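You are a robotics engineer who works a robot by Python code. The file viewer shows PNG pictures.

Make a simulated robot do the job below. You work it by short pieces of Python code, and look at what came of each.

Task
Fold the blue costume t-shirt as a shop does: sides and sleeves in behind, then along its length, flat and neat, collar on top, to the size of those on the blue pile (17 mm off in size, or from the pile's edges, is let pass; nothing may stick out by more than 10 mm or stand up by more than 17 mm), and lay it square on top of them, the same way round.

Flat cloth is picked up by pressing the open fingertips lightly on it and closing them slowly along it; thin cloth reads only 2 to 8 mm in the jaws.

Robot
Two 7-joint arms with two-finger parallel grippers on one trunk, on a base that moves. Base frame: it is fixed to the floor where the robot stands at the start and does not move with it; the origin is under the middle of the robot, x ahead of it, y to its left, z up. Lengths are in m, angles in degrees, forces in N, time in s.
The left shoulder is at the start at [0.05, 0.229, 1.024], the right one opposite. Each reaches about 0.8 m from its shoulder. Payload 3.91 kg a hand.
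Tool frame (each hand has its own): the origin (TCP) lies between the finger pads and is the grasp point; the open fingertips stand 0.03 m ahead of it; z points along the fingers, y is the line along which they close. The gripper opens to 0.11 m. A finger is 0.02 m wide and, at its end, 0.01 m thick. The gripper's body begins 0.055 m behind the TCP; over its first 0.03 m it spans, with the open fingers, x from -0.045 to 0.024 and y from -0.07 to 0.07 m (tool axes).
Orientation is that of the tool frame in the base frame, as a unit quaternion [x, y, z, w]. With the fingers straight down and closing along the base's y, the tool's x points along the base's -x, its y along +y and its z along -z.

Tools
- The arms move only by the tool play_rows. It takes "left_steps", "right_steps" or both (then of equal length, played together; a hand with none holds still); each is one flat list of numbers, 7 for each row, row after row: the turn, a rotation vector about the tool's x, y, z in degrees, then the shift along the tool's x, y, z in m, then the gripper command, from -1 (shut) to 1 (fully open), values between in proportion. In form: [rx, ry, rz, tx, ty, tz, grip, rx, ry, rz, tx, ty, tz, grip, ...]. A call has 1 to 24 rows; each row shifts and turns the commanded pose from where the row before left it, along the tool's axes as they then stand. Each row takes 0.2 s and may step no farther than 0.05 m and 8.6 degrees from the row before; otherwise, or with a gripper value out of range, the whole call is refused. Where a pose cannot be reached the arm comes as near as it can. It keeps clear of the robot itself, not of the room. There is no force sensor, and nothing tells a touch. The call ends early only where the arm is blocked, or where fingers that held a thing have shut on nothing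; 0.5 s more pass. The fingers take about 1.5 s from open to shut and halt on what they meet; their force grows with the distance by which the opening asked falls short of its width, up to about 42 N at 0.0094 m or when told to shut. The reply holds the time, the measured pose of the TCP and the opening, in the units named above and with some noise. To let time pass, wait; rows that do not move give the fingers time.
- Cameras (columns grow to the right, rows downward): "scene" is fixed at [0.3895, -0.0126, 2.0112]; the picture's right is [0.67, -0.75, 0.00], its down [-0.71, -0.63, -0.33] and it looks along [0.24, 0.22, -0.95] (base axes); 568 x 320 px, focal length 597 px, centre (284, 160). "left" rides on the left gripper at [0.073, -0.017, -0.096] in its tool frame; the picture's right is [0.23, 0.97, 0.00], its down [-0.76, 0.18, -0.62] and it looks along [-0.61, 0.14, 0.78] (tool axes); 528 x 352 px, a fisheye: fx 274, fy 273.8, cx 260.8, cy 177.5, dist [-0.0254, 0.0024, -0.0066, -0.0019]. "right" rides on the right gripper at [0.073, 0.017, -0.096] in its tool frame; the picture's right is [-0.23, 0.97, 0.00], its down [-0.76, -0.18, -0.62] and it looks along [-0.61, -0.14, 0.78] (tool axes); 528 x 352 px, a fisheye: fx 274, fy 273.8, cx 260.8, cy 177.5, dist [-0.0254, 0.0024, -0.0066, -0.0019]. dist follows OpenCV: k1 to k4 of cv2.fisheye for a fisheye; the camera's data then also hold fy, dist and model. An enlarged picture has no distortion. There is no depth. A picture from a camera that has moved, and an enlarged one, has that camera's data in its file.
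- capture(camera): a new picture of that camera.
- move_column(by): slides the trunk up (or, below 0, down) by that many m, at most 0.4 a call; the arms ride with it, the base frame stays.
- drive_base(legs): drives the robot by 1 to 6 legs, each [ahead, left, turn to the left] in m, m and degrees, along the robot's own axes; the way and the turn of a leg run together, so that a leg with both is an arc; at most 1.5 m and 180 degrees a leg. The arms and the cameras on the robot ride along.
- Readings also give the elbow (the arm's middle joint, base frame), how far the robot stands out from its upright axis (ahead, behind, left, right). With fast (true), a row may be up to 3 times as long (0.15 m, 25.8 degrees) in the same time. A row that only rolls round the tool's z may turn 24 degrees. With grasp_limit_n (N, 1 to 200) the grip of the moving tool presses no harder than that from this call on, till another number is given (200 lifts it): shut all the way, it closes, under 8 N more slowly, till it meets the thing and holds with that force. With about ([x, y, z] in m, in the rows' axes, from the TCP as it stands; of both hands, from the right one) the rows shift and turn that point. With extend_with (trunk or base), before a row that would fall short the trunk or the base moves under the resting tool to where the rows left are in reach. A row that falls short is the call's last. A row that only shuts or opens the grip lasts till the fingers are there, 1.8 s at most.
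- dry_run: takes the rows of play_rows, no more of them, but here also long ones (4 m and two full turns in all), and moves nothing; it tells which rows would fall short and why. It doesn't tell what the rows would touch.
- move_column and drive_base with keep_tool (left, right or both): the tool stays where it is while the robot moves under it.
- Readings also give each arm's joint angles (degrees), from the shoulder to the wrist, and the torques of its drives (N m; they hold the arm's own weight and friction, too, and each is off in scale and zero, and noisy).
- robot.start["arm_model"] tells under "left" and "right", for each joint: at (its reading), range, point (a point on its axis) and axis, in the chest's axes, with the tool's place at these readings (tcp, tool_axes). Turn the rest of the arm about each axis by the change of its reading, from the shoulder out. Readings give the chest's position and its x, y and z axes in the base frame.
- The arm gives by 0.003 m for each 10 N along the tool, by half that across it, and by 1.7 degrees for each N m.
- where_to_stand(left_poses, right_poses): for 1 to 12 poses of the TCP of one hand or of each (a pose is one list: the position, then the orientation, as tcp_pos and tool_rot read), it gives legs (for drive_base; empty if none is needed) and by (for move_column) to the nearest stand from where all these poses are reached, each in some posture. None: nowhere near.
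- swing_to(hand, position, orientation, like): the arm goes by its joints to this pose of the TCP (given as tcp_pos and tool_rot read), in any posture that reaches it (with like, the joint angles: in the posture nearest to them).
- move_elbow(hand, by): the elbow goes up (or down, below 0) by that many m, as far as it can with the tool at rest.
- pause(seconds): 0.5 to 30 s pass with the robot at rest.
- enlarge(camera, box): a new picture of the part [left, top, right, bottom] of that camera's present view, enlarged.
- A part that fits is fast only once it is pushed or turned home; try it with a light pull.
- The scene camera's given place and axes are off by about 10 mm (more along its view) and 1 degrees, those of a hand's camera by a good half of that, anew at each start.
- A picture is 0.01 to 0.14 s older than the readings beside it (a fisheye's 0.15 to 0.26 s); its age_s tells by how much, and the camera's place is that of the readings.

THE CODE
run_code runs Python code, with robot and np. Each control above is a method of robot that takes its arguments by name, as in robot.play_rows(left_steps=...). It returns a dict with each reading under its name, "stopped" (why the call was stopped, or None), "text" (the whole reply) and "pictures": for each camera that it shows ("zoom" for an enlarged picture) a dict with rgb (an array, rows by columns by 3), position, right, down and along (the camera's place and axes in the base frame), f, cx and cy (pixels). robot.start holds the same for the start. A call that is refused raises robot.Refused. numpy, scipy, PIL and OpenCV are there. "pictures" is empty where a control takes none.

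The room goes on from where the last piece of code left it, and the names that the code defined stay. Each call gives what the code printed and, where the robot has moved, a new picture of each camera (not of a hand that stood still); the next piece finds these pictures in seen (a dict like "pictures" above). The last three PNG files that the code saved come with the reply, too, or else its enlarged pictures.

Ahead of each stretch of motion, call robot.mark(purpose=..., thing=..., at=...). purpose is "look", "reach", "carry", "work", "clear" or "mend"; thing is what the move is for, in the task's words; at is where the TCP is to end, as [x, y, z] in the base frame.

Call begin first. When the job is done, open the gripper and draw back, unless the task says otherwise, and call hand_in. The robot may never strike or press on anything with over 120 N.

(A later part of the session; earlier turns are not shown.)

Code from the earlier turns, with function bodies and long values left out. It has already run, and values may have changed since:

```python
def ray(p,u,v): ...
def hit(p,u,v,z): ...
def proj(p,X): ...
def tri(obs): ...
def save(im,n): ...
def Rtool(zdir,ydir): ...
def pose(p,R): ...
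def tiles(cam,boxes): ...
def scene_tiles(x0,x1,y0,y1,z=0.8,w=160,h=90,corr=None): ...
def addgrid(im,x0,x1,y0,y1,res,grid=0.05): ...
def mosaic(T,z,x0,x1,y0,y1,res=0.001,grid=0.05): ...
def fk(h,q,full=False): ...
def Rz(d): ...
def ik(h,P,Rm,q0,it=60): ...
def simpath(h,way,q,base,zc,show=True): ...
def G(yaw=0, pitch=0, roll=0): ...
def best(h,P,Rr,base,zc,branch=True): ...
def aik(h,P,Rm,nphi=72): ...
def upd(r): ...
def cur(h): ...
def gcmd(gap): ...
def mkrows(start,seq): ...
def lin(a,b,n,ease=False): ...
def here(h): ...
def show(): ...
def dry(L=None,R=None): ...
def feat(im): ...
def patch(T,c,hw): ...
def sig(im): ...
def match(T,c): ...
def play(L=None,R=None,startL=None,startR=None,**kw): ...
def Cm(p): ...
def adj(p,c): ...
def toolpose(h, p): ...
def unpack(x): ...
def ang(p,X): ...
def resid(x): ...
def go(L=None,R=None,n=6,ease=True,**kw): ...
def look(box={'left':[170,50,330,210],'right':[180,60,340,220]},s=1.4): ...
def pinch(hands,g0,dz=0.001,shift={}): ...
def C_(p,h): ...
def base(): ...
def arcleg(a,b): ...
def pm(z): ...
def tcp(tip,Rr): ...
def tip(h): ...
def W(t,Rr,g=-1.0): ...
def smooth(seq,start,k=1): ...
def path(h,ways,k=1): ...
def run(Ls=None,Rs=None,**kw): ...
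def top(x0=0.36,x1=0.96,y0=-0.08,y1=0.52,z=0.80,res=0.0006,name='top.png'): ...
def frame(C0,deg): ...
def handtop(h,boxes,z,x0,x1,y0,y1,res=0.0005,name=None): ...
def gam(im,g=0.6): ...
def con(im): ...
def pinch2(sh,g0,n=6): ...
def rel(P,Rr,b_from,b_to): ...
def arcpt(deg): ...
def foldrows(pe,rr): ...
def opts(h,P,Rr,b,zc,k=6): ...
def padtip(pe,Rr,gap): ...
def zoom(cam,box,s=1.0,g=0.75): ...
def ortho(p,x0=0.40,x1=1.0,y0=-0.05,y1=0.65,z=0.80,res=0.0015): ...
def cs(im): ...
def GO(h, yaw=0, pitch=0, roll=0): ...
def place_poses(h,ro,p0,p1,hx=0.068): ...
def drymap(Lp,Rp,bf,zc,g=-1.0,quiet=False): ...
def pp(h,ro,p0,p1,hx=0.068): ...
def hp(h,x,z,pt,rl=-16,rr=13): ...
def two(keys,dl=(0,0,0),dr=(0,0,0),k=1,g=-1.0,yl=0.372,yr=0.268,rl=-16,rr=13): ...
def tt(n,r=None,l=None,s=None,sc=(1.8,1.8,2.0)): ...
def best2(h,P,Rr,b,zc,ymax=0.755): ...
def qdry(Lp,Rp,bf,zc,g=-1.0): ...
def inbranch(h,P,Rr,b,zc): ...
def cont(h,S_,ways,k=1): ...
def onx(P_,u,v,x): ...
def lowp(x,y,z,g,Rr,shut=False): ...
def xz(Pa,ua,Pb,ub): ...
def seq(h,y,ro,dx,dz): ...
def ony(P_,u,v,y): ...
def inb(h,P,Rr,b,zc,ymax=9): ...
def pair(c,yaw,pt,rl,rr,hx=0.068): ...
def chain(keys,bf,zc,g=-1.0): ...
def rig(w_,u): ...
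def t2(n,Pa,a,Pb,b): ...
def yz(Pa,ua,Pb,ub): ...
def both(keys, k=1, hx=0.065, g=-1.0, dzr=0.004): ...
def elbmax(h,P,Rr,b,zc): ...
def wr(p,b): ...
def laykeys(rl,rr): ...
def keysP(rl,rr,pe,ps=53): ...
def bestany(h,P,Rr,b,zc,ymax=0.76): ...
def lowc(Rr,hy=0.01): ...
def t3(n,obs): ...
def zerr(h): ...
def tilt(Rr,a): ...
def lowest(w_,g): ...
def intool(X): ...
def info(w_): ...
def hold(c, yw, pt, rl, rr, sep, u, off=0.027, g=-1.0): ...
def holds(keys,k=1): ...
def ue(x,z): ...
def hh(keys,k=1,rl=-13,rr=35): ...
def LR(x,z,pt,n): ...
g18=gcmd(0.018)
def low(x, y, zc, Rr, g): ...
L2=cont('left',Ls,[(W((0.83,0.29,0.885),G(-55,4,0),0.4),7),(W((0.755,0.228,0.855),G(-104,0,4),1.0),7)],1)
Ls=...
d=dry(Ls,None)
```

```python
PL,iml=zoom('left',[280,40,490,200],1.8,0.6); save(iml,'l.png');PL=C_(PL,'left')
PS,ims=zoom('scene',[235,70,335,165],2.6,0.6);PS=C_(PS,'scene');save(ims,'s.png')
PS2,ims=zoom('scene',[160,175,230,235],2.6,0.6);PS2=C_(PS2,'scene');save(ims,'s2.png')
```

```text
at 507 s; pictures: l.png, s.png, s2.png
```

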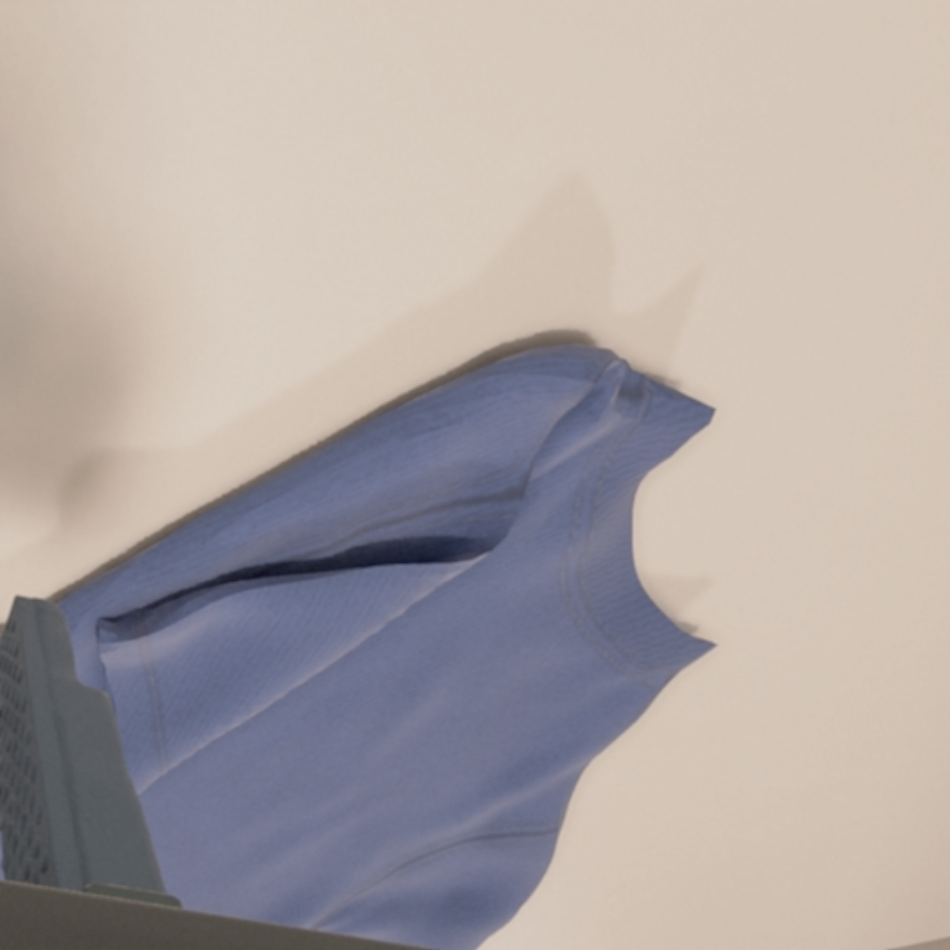

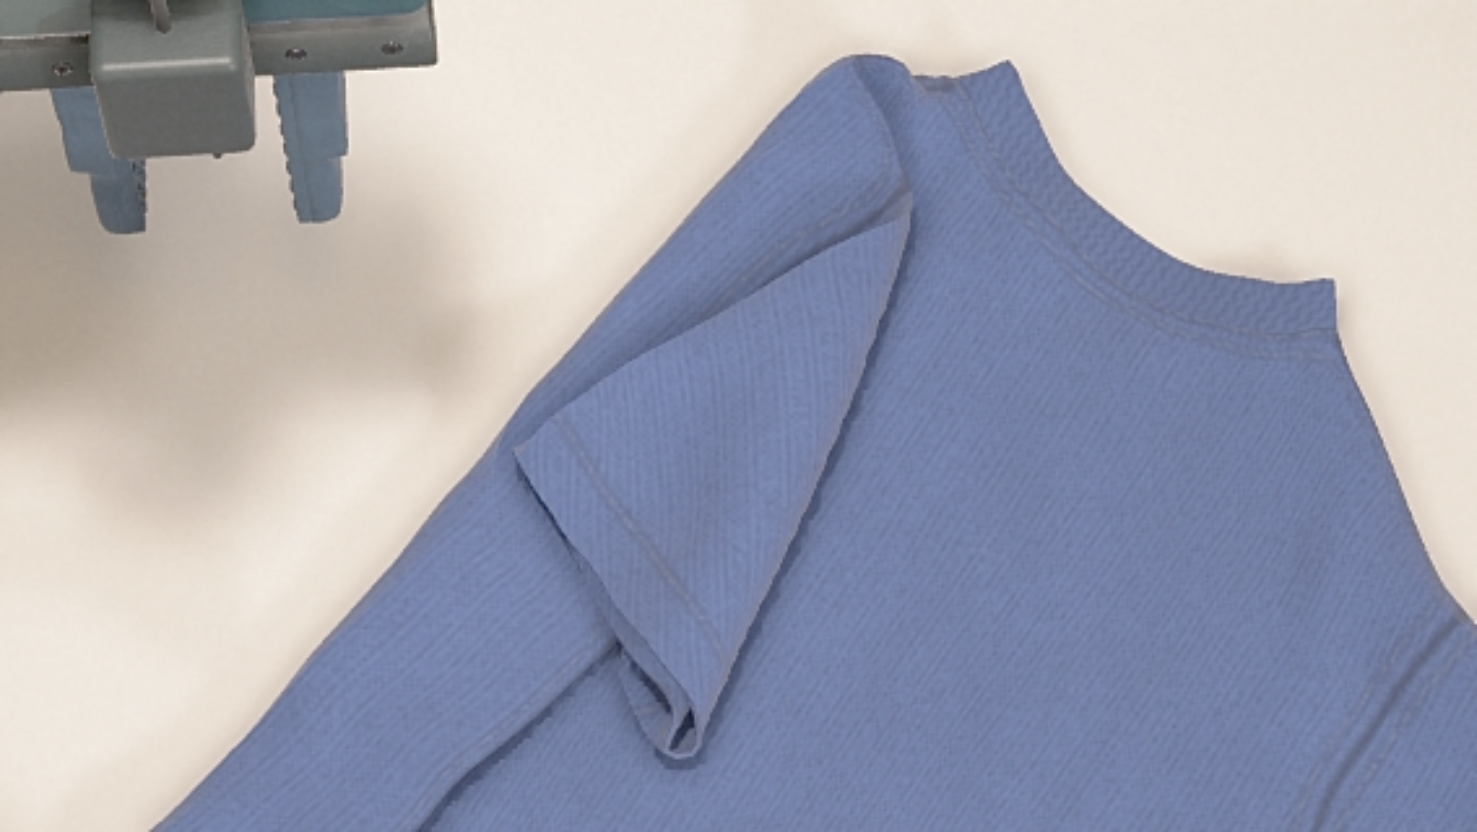

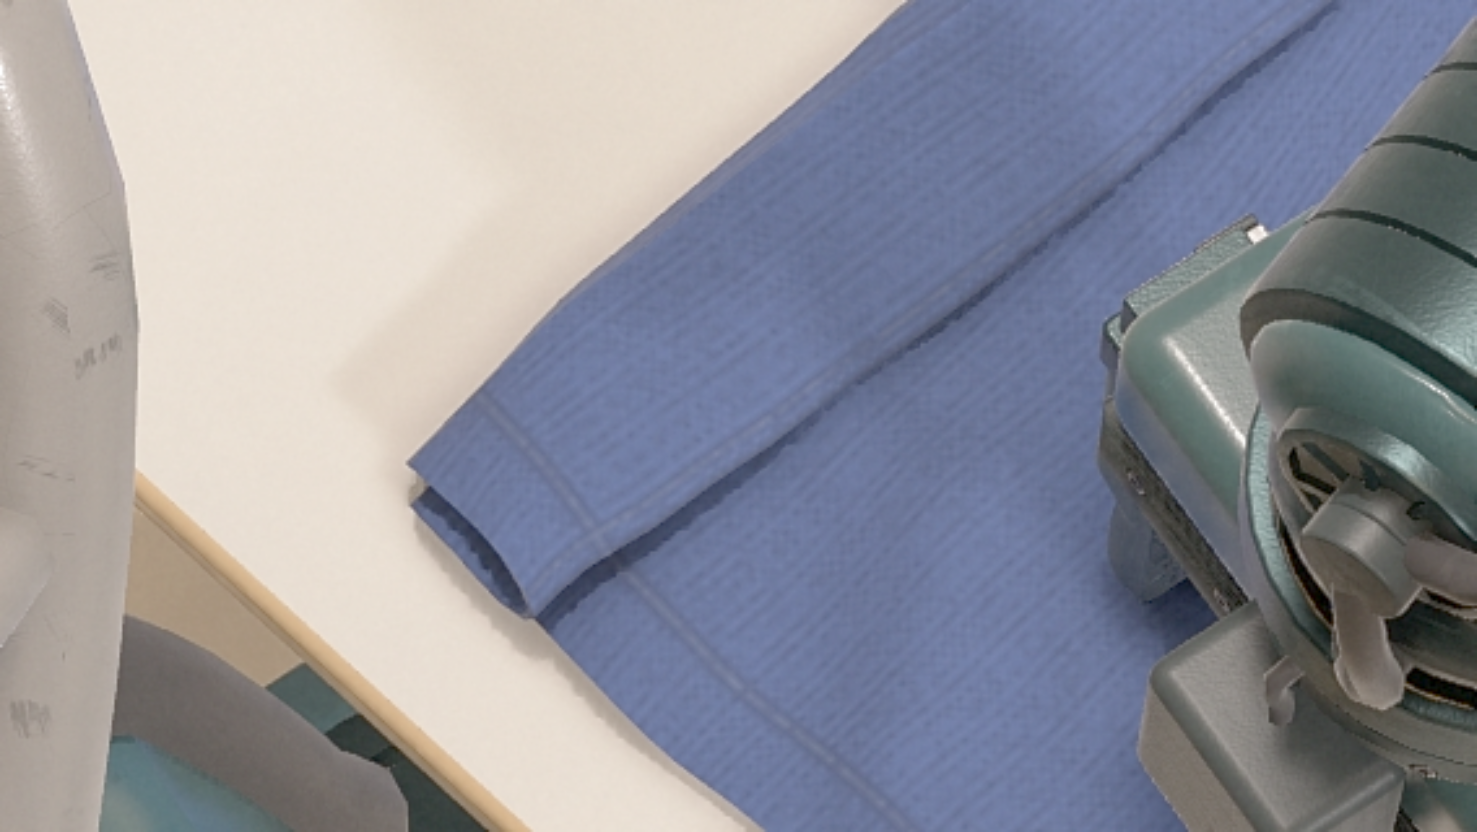

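```python
t3('cuff corner',[(PL,(100,625),1.8),(PS,(514,451),2.6)])
t3('stitch',[(PL,(143,637),1.8),(PS,(562,412),2.6)])
t3('edge mid',[(PL,(255,582),1.8),(PS,(640,355),2.6)])
t3('edge top',[(PL,(465,560),1.8),(PS,(890,222),2.6)])
t3('seam end',[(PL,(527,490),1.8),(PS,(903,185),2.6)])
t3('corner',[(PL,(608,350),1.8),(PS,(858,57),2.6)])
t3('tipL',[(PL,(715,408),1.8),(PS,(1008,61),2.6)])
t3('tipR',[(PL,(716,645),1.8),(PS,(1333,279),2.6)])
for uv in [(200,590),(300,555),(400,535),(200,520),(300,465)]:
    print(uv,[hit(PL,uv[0]/1.8,uv[1]/1.8,z).round(3).tolist() for z in (0.80,0.81,0.82)])
```

```text
cuff corner [0.7385 0.3656 0.8159] [array([ 1.9, -0.1]), array([-1.6,  0.7])]
stitch [0.7504 0.361  0.8253] [array([ 3.5, -0.2]), array([-2.7,  1.4])]
edge mid [0.7815 0.3585 0.817 ] [array([-5.3,  0.6]), array([ 3.3, -2.6])]
edge top [0.8412 0.3352 0.8206] [array([ 9.3, -1.8]), array([-4. ,  4.7])]
seam end [0.8586 0.3426 0.8103] [array([ 1.4, -0.4]), array([-0.5,  0.6])]
corner [0.8776 0.3741 0.8114] [array([ 1.6, -0.6]), array([-0.5,  0.6])]
tipL [0.9007 0.3445 0.8125] [array([ 3.7, -1.3]), array([-0.9,  1.6])]
tipR [0.9103 0.2461 0.8071] [array([ 3.9, -0.7]), array([-1.3,  2.2])]
(200, 590) [[0.769, 0.351, 0.8], [0.769, 0.358, 0.81], [0.769, 0.365, 0.82]]
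(300, 555) [[0.8, 0.347, 0.8], [0.799, 0.354, 0.81], [0.797, 0.362, 0.82]]
(400, 535) [[0.828, 0.338, 0.8], [0.825, 0.346, 0.81], [0.823, 0.354, 0.82]]
(200, 520) [[0.777, 0.375, 0.8], [0.777, 0.381, 0.81], [0.777, 0.387, 0.82]]
(300, 465) [[0.807, 0.377, 0.8], [0.806, 0.383, 0.81], [0.804, 0.389, 0.82]]
at 507 s; pictures: none, as the robot has not moved
```

```python
robot.mark(purpose='mend',thing='blue costume t-shirt (lay the left sleeve flat)',at=[0.80,0.245,0.84])
KS=G(15,0,0)
Ls=path('left',[(low(0.752,0.402,0.835,G(10,0,0),0.016),7),(low(0.756,0.392,0.8115,KS,0.016),2),(low(0.775,0.32,0.8112,KS,0.016),6),(low(0.787,0.28,0.8085,G(15,0,-5),0.016),3),(low(0.80,0.24,0.8075,G(15,0,-12),0.016),3),(low(0.803,0.232,0.83,G(15,0,-14),0.02),2),(low(0.80,0.24,0.87,G(5,0,-14),0.03),1)],0)
d=dry(Ls,None)
if 'every row' in d['text']:
    r=run(Ls,None);print(zerr('right'),zerr('left'))
    T=top(0.44,0.96,-0.04,0.48,0.802,0.00052)
    PL,iml=zoom('left',[0,0,528,352],1.8,0.6); save(iml,'l.png');PL=C_(PL,'left')
```

```text
every row is in reach
Traceback (most recent call last):
  File "code282", line 7, in <module>
    r=run(Ls,None);print(zerr('right'),zerr('left'))
  File "code27", line 16, in run
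    r=play(Ls[i:i+24] if Ls else None,Rs[i:i+24] if Rs else None,CMD.get('left'),CMD.get('right'),**kw)
  File "code16", line 9, in play
    r=upd(robot.play_rows(**k,**kw))
          ~~~~~~~~~~~~~~~^^^^^^^^^^
Refused: row 24 steps farther than a row can; nothing moved
at 507 s; pictures: scene
```

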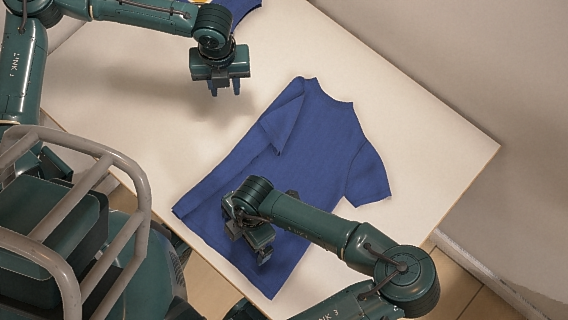

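```python
Ls=Ls[:23]+lin(Ls[22],low(0.80,0.24,0.875,G(8,0,-14),0.03),2)
r=run(Ls,None);print(zerr('right'),zerr('left'))
T=top(0.44,0.96,-0.04,0.48,0.802,0.00052)
PL,iml=zoom('left',[0,0,528,352],1.8,0.6); save(iml,'l.png');PL=C_(PL,'left')
```

```text
left at [0.8006 0.2429 0.8851] err mm [ 0.5 -0.2  1.1] deg [0. 0. 0.] gap 0.0251 tq [18.91, 0.82, 7.45, -0.78, 0.21, 0.17, -0.07]
left at [0.7994 0.2478 0.9075] err mm [0.4 0.6 1. ] deg [-0.  0.  0.] gap 0.03 tq [18.56, 0.38, 7.15, -0.85, 0.17, 0.28, 0.02]
[1.  0.1 2.7] [0.4 0.6 1. ]
at 513 s; pictures: scene, left, top.png, l.png
```

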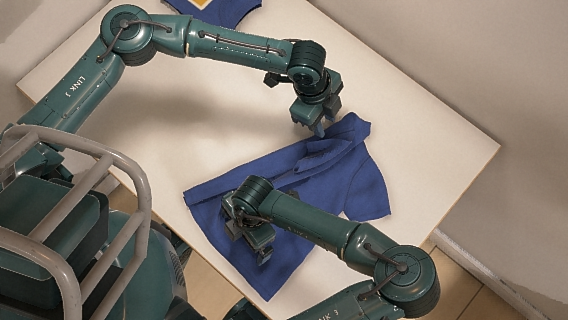

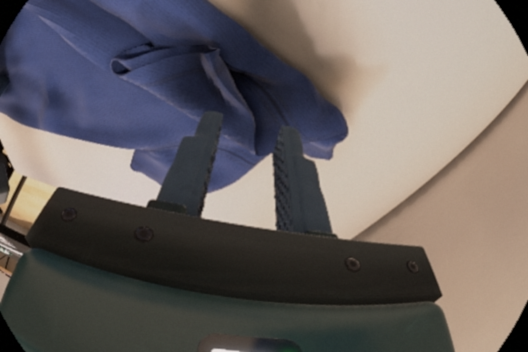

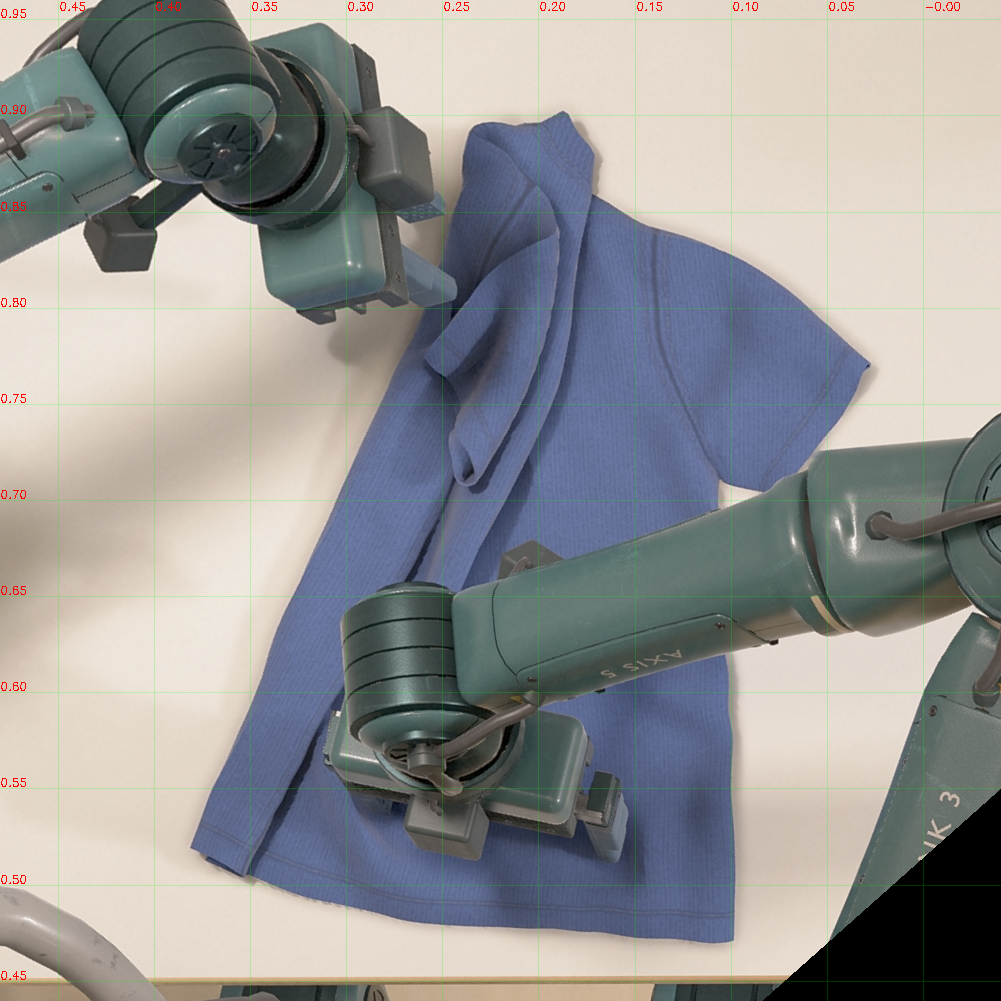

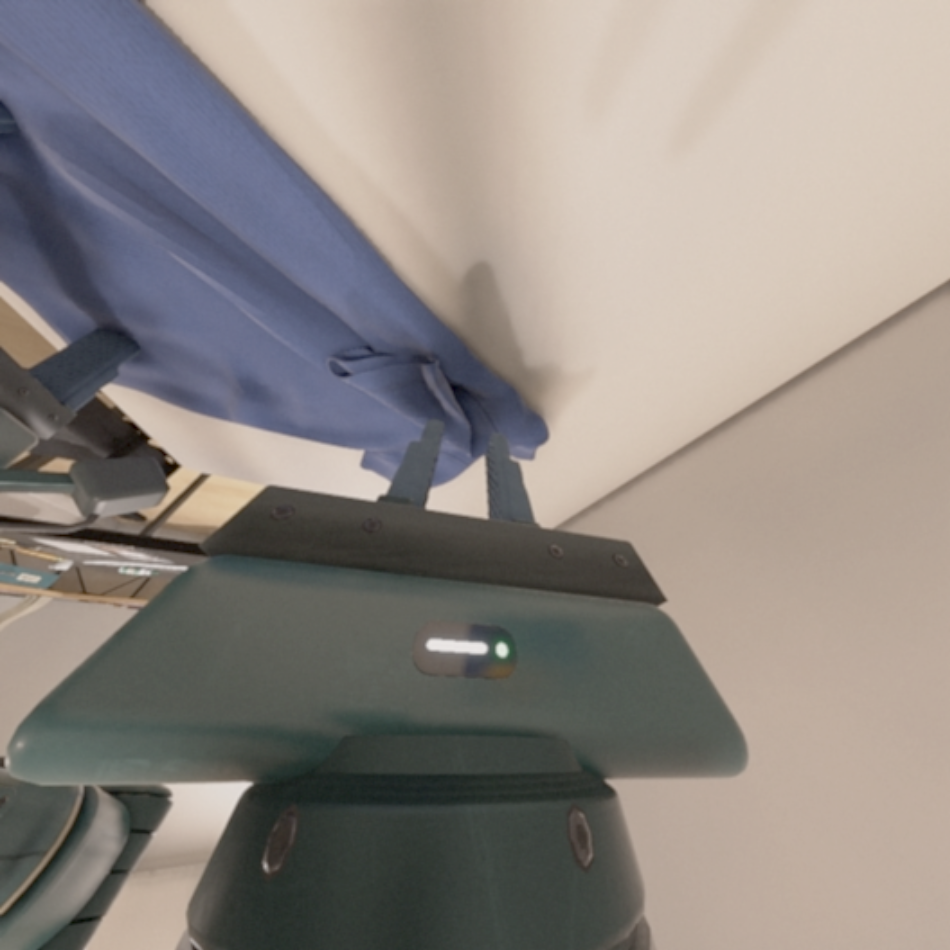

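```python
robot.mark(purpose='mend',thing='blue costume t-shirt (draw the pleat out)',at=[0.765,0.127,0.83])
PR_=G(0,0,24);PL_=G(-22.7,0,-14)
Rs=path('right',[(W((0.54,0.222,0.84),G(-100,0,-9),1.0),2),(W((0.66,0.15,0.865),G(-50,0,8),1.0),7),(low(0.765,0.140,0.835,PR_,0.11),7),(low(0.765,0.140,0.8022,PR_,0.11),3)],1)
Ls=path('left',[(low(0.803,0.256,0.86,PL_,0.109),16),(low(0.803,0.256,0.85,PL_,0.109),3)],1)
d=dry(Ls,Rs)
if 'every row' in d['text']:
    r=run(Ls,Rs);print(zerr('right'),zerr('left'))
    PL,iml=zoom('left',[60,0,480,260],1.8,0.6); save(iml,'l.png');PL=C_(PL,'left')
    PR,imr=zoom('right',[60,0,480,260],1.8,0.6); save(imr,'r.png');PR=C_(PR,'right')
    TL=handtop('left',[[60,0,300,200],[220,0,460,220]],0.81,0.66,0.94,0.12,0.40,0.0003,'a.png')
```

```text
every row is in reach
left at [0.8059 0.2626 0.8819] err mm [ 0.1 -0.1  0.4] deg [-0.4 -0.   0.2] gap 0.1087 tq [18.79, 0.16, 6.43, -0.35, 0.17, 0.25, -0.02]
right at [0.7651 0.1281 0.8349] err mm [0.1 0.3 1.2] deg [-0.  0.  0.] gap 0.1098 tq [7.18, -0.38, 3.11, -0.28, 0.26, -0.2, -0.28]
[0.1 0.3 1.2] [ 0.1 -0.1  0.4]
at 517 s; pictures: scene, right, left, l.png, r.png, a.png
```

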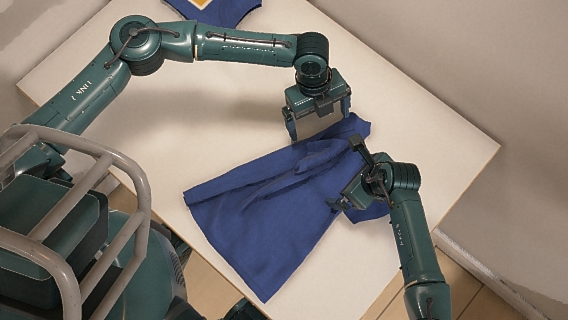

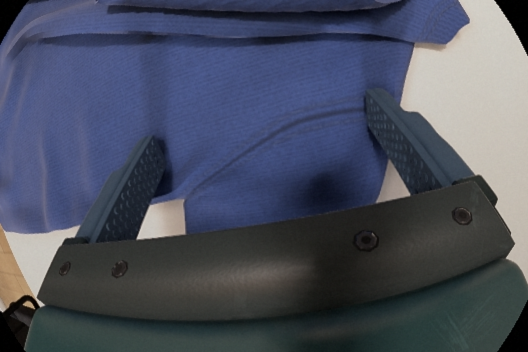

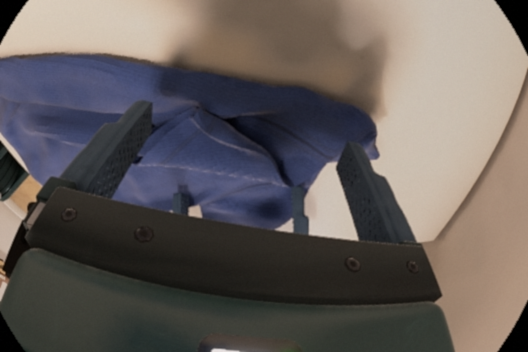

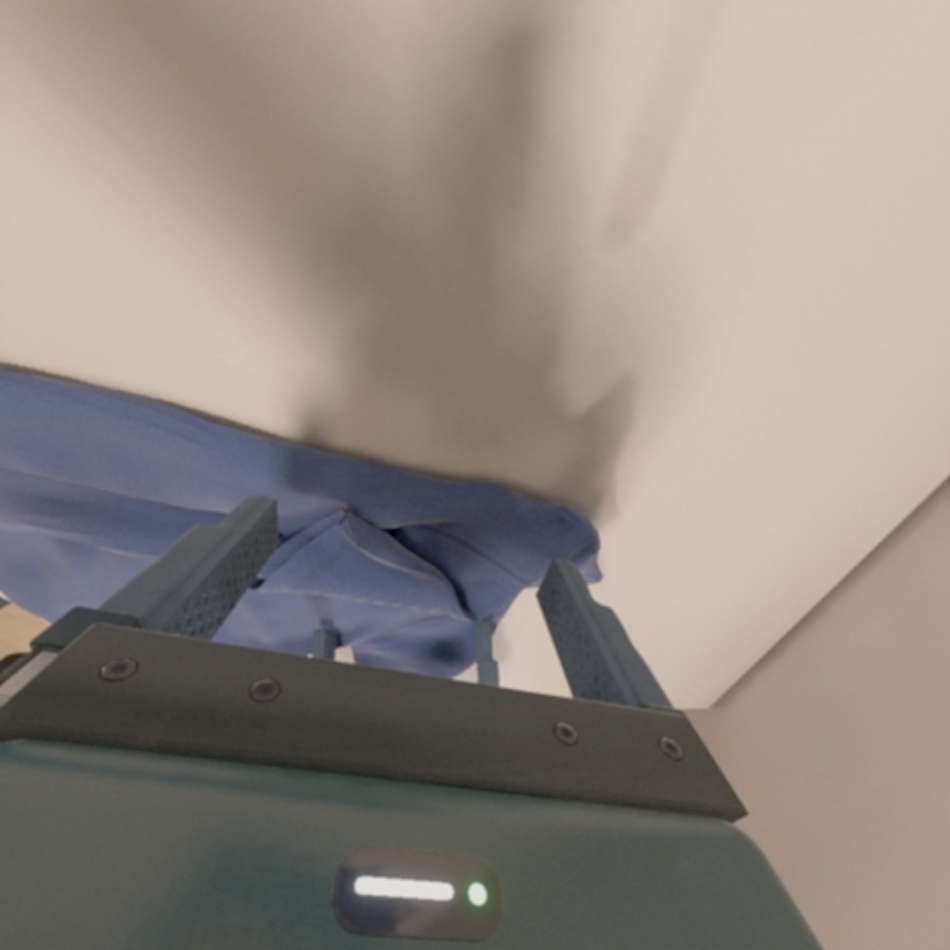

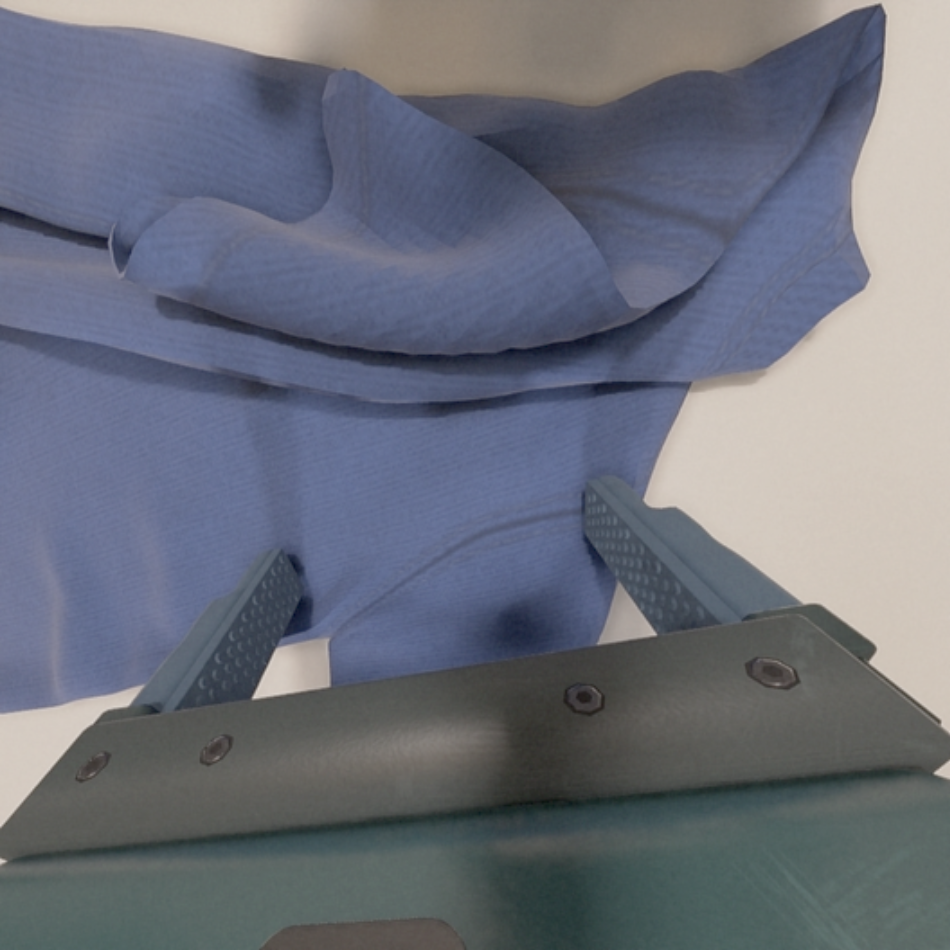

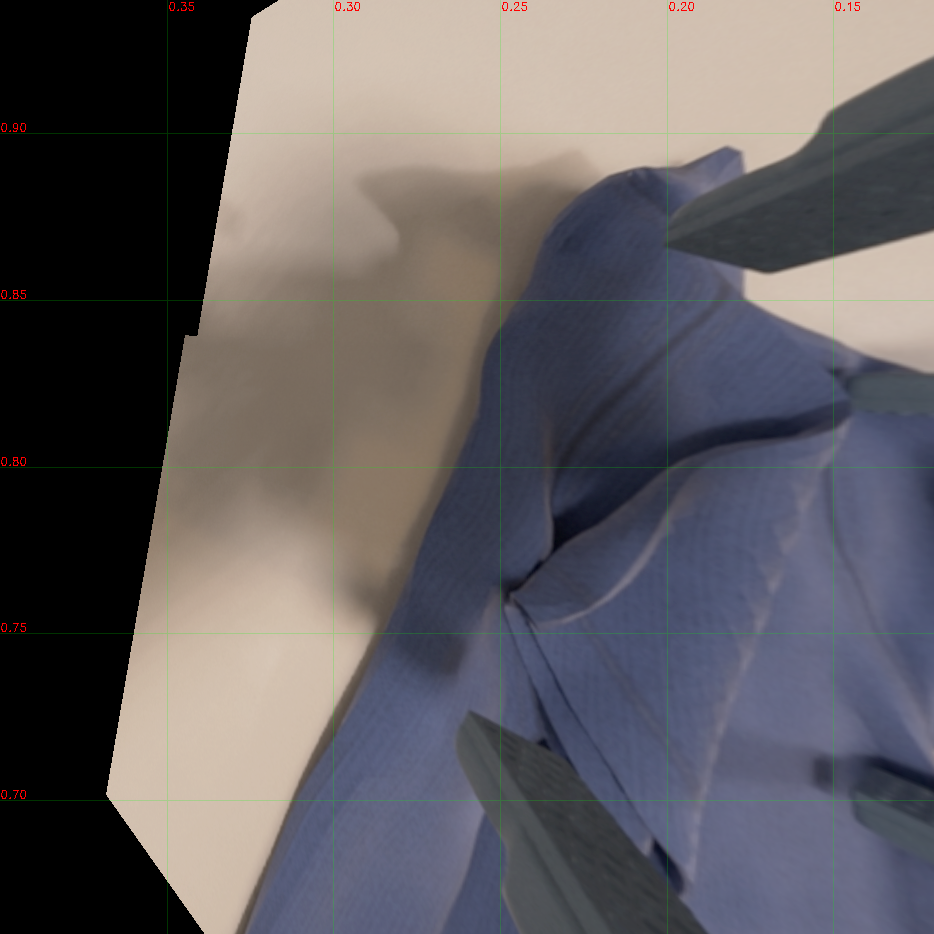

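```python
PL_=G(-21,0,-6)
Ls=path('left',[(low(0.791,0.255,0.82,PL_,0.09),2),(low(0.791,0.255,0.8008,PL_,0.09),3)],0)
Rs=path('right',[(low(0.765,0.140,0.801,PR_,0.11),5)],0)
r=run(Ls,Rs);e=zerr('left');print(zerr('right'),e)
zz=0.8008 if e[2]>0.9 else 0.7995
Ls=path('left',[(low(0.788,0.305,zz,G(-11,0,-6),0.09),6)],0)
r=run(Ls,None);print(zerr('right'),zerr('left'))
T=top(0.44,0.96,-0.04,0.48,0.802,0.00052)
PR,imr=zoom('right',[0,0,528,352],1.8,0.6); save(imr,'r.png');PR=C_(PR,'right')
```

```text
left at [0.7924 0.2574 0.8331] err mm [ 0.3 -0.5  1.4] deg [-0.1 -0.1  0. ] gap 0.0897 tq [17.47, 0.74, 5.52, -0.12, 0.1, 0.07, 0.05]
right at [0.765  0.128  0.8348] err mm [0.  0.2 2.3] deg [-0.  0.  0.] gap 0.1098 tq [6.36, -0.47, 2.6, -0.33, 0.21, -0.05, -0.24]
[0.  0.2 2.3] [ 0.3 -0.5  1.4]
left at [0.7888 0.3074 0.8326] err mm [ 0.2 -0.7  0.9] deg [-0.4 -0.1  0.1] gap 0.0897 tq [17.06, 0.71, 6.2, -0.66, 0.12, -0.09, -0.04]
[0.  0.2 2.2] [ 0.2 -0.7  0.9]
at 520 s; pictures: scene, left, top.png, r.png
```

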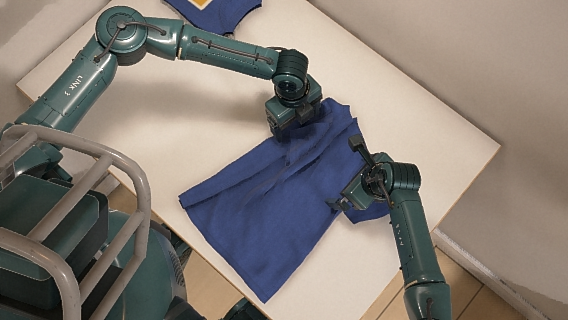

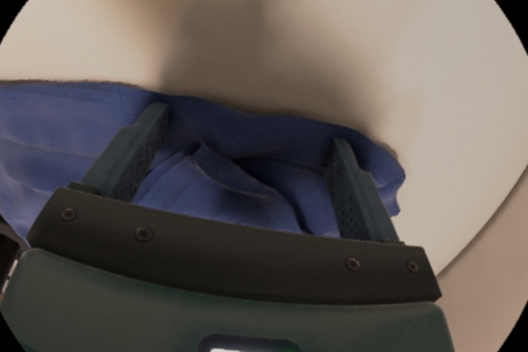

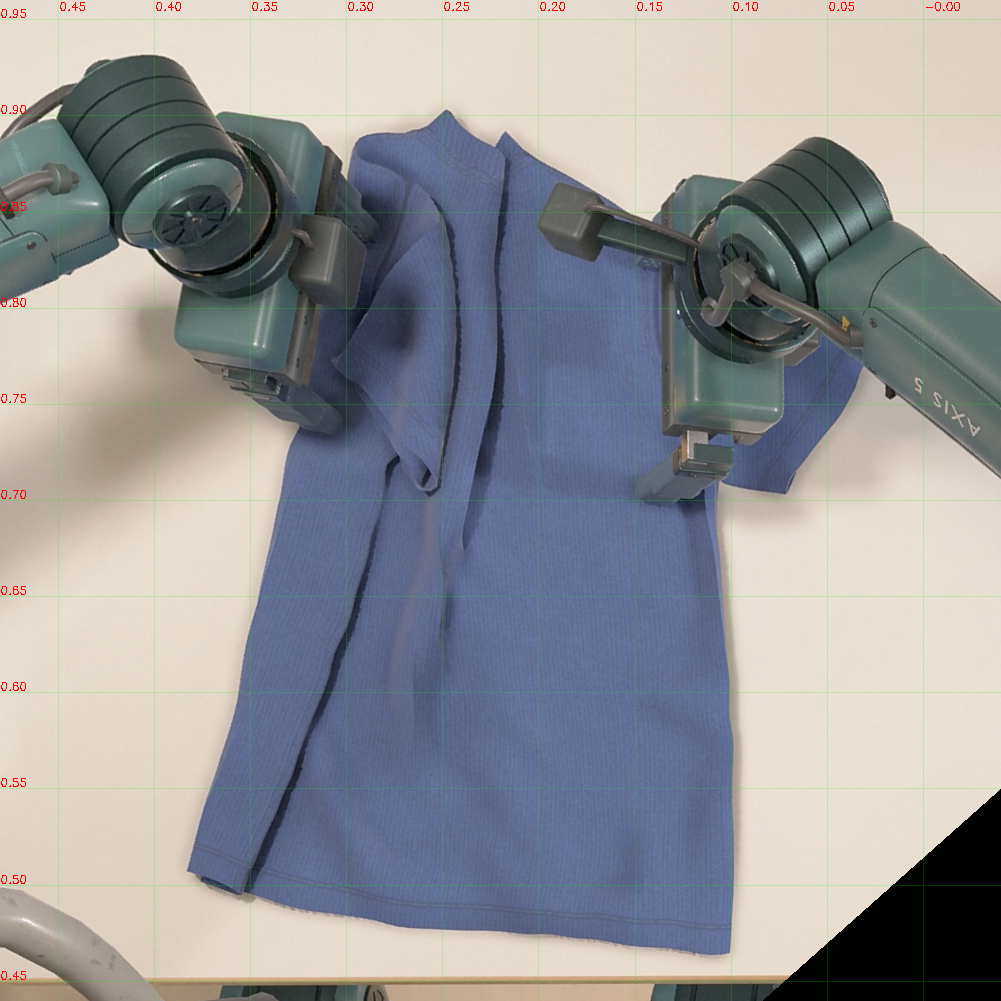

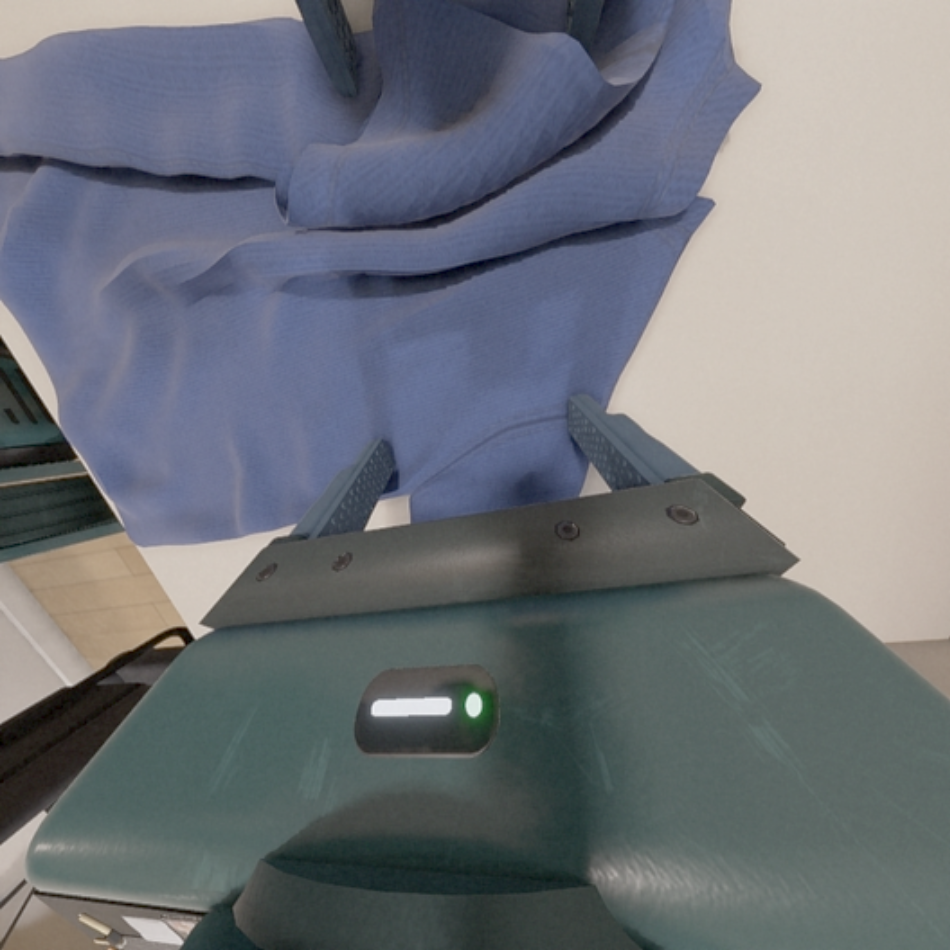

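```python
Ls=path('left',[(low(0.772,0.354,zz,G(6,0,-6),0.09),6)],0)
r=run(Ls,None);print(zerr('right'),zerr('left'))
T=top(0.44,0.96,-0.04,0.48,0.802,0.00052)
PR,imr=zoom('right',[0,0,528,352],1.8,0.6); save(imr,'r.png');PR=C_(PR,'right')
```

```text
left at [0.7717 0.3571 0.8328] err mm [ 0.  -0.   1.1] deg [-0.2 -0.1  0.1] gap 0.0897 tq [16.76, 0.29, 6.45, -0.5, 0.02, -0.17, -0.04]
[0.  0.2 2.2] [ 0.  -0.   1.1]
at 522 s; pictures: scene, left, top.png, r.png
```

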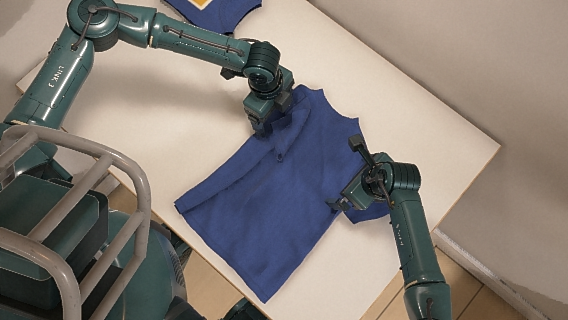

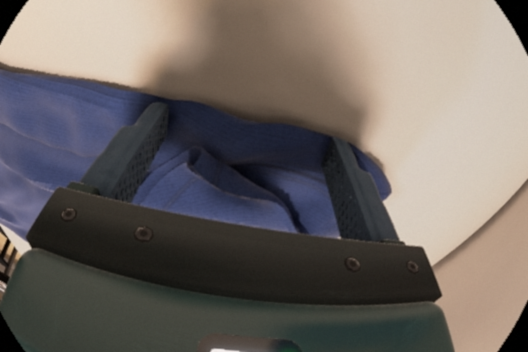

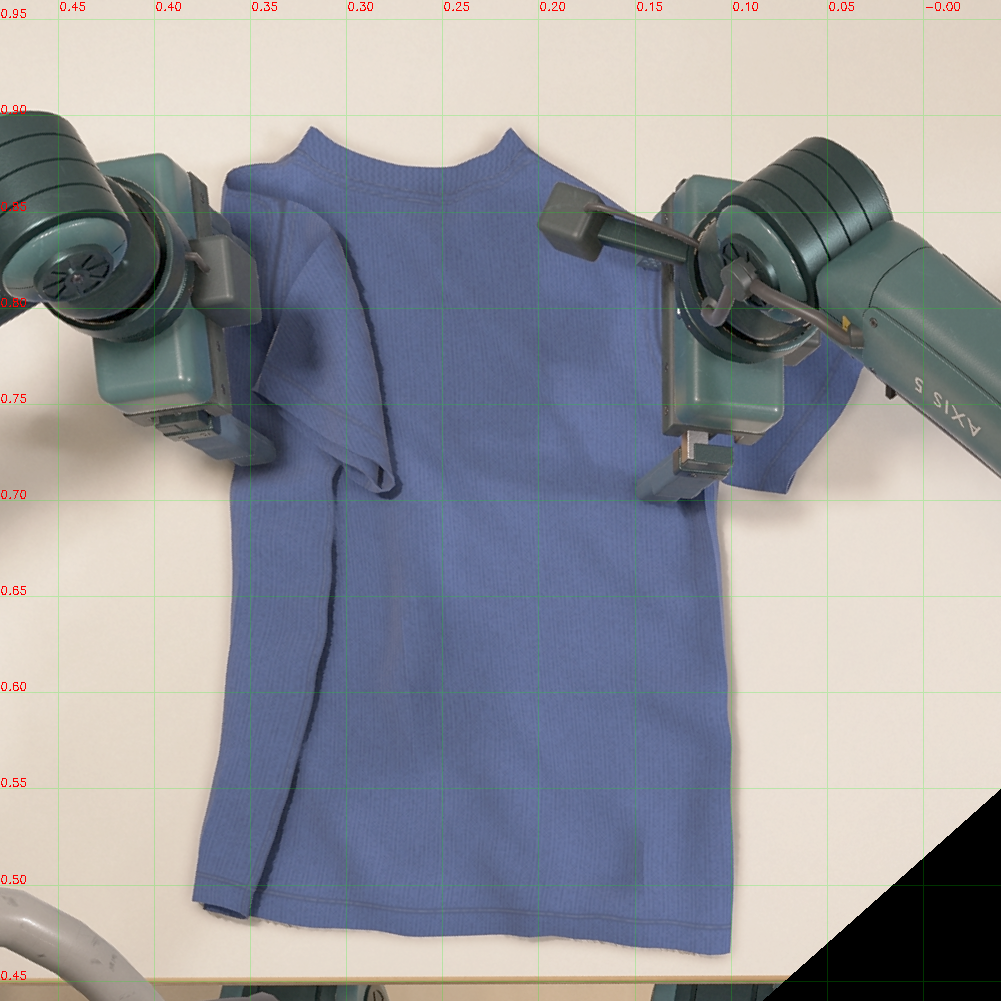

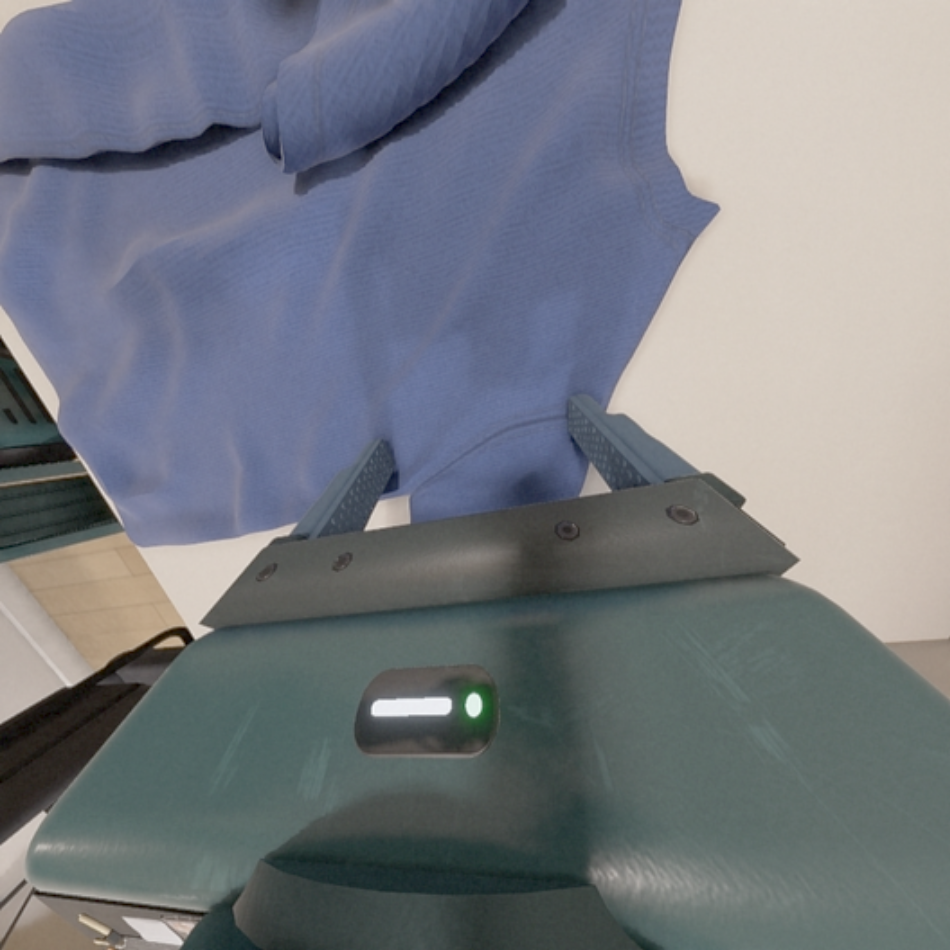

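```python
PL,iml=zoom('left',[130,90,330,250],1.8,0.6); save(iml,'l.png');PL=C_(PL,'left')
PS,ims=zoom('scene',[240,85,330,170],2.6,0.6);PS=C_(PS,'scene');save(ims,'s.png')
```

```text
at 522 s; pictures: l.png, s.png
```

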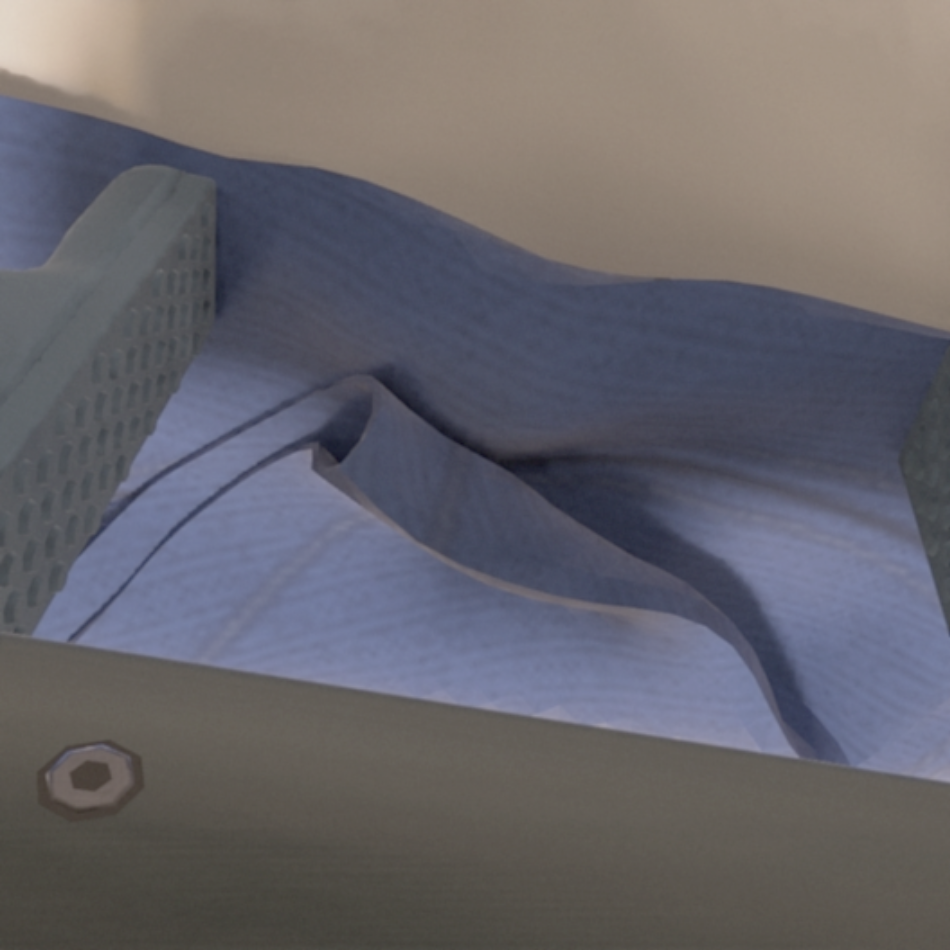

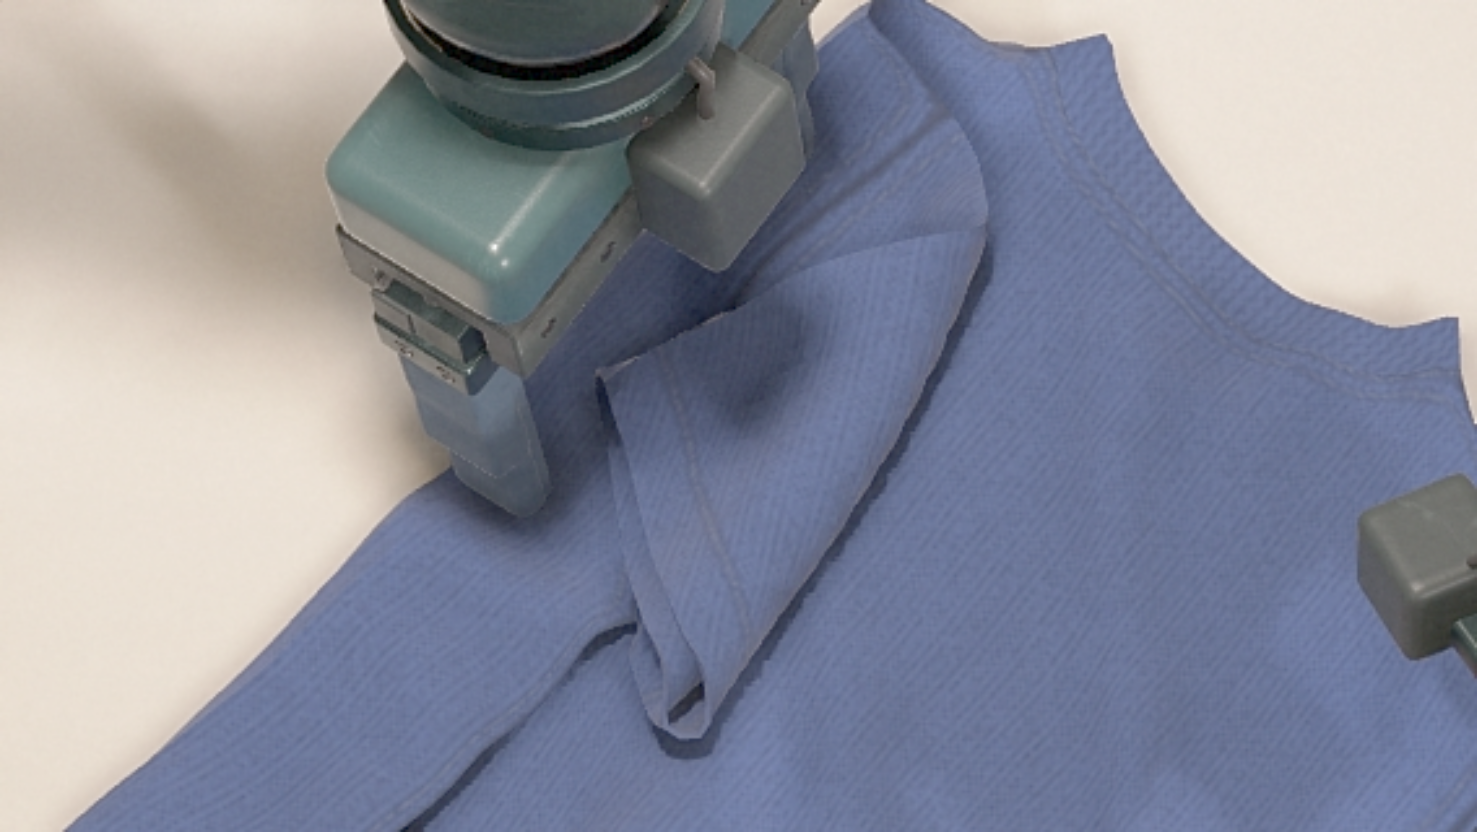

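```python
t3('corner top',[(PL,(314,455),1.8),(PS,(598,373),2.6)])
t3('stitch top',[(PL,(385,515),1.8),(PS,(660,347),2.6)])
t3('ridge',[(PL,(560,603),1.8),(PS,(770,288),2.6)])
t3('ridge2',[(PL,(700,622),1.8),(PS,(860,250),2.6)])
t3('foot',[(PL,(372,385),1.8),(PS,(610,440),2.6)])
for uv in [(372,385),(450,440),(510,468),(640,555)]: print(uv,hit(PL,uv[0]/1.8,uv[1]/1.8,0.806).round(4))
```

```text
corner top [0.7472 0.3421 0.8262] [array([11. ,  7.4]), array([-3.9,  2.5])]
stitch top [0.7583 0.3359 0.8273] [array([18.2, 11.5]), array([-6.3,  4.9])]
ridge [0.7837 0.3267 0.8262] [array([21.2, 11.7]), array([-6.7,  7.4])]
ridge2 [0.8063 0.3198 0.817 ] [array([20.9, 10.3]), array([-6. ,  8.5])]
foot [0.7475 0.3357 0.8025] [array([-2.9, -1.9]), array([ 1.1, -0.8])]
(372, 385) [0.7484 0.3383 0.806 ]
(450, 440) [0.7599 0.3326 0.806 ]
(510, 468) [0.7688 0.3305 0.806 ]
(640, 555) [0.791  0.3204 0.806 ]
at 522 s; pictures: none, as the robot has not moved
```

```python
robot.mark(purpose='reach',thing='blue costume t-shirt (left cuff and hem corner)',at=[0.76,0.328,0.88])
Ls=path('left',[(low(0.772,0.356,0.83,G(6,0,-6),0.09),2),(W((0.72,0.385,0.875),G(-25,0,-6),0.2),4)],0)
Rs=path('right',[(low(0.765,0.140,0.83,PR_,0.11),2),(W((0.79,0.16,0.875),G(-30,0,18),0.2),4)],0)
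r=run(Ls,Rs)
r=upd(robot.drive_base(legs=[[-0.08,0,0]]));CMD={}
KH=G(-93,7,-5);KV=G(-113,0,12)
Ls=path('left',[(W((0.52,0.365,0.865),G(-80,4,-5),gcmd(0.03)),8),(W((0.505,0.352,0.835),KH,gcmd(0.028)),4)],1)
Rs=path('right',[(W((0.755,0.30,0.875),G(-95,0,13),gcmd(0.03)),8),(W((0.76,0.326,0.848),KV,gcmd(0.03)),4)],1)
d=dry(Ls,Rs)
if 'every row' in d['text']:
    r=run(Ls,Rs);show()
    PL,iml=zoom('left',[150,40,350,230],1.8,0.6); save(iml,'l.png');PL=C_(PL,'left')
    PR,imr=zoom('right',[150,40,350,230],1.8,0.6); save(imr,'r.png');PR=C_(PR,'right')
    T=top(0.44,0.96,-0.04,0.48,0.802,0.00052)
```

```text
left at [0.7218 0.3879 0.9043] err mm [ 0.5  0.1 -0.5] deg [-0.1 -0.1  0.1] gap 0.0661 tq [15.79, -0.1, 7.56, -0.76, 0.1, 0.16, -0.08]
right at [0.7855 0.1523 0.9036] err mm [0.1 0.3 0.1] deg [ 0.1  0.1 -0.3] gap 0.0661 tq [8.52, 0.14, 3.94, -0.84, 0.2, -0.34, -0.2]
every row is in reach
left at [0.5081 0.3554 0.8648] err mm [ 0.3 -0.1  0.1] deg [-0.  -0.1 -0.1] gap 0.03 tq [13.09, 0.01, 6.73, 0.06, 0.12, 0.15, 0.0]
right at [0.7547 0.3287 0.8779] err mm [0.4 0.3 0.6] deg [-0.2 -0.1  0. ] gap 0.03 tq [10.12, 1.86, 1.88, -1.71, -0.22, -0.12, -0.11]
left [0.5081, 0.3554, 0.8648] [0.997, -0.03, -0.044, 0.06] gap 0.03 q [94.4, 34.4, -102.3, 123.8, 93.1, -73.3, -95.7] tq [13.09, 0.01, 6.73, 0.06, 0.12, 0.15, 0.0] elb [0.5, 0.672, 1.1061]
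right [0.7547, 0.3287, 0.8779] [0.975, -0.198, 0.104, 0.022] gap 0.03 q [99.3, -7.4, -114.9, 53.2, -78.8, 73.5, 81.9] tq [10.12, 1.86, 1.88, -1.71, -0.22, -0.12, -0.11] elb [0.5379, 0.1129, 1.1311]
base [0.186, 0.286, 0.2] chest [0.1848, 0.2836, 1.0899] out [0.63, 0.3, 0.45, 0.3] t 528.3
at 528 s; pictures: scene, right, left, l.png, r.png, top.png
```

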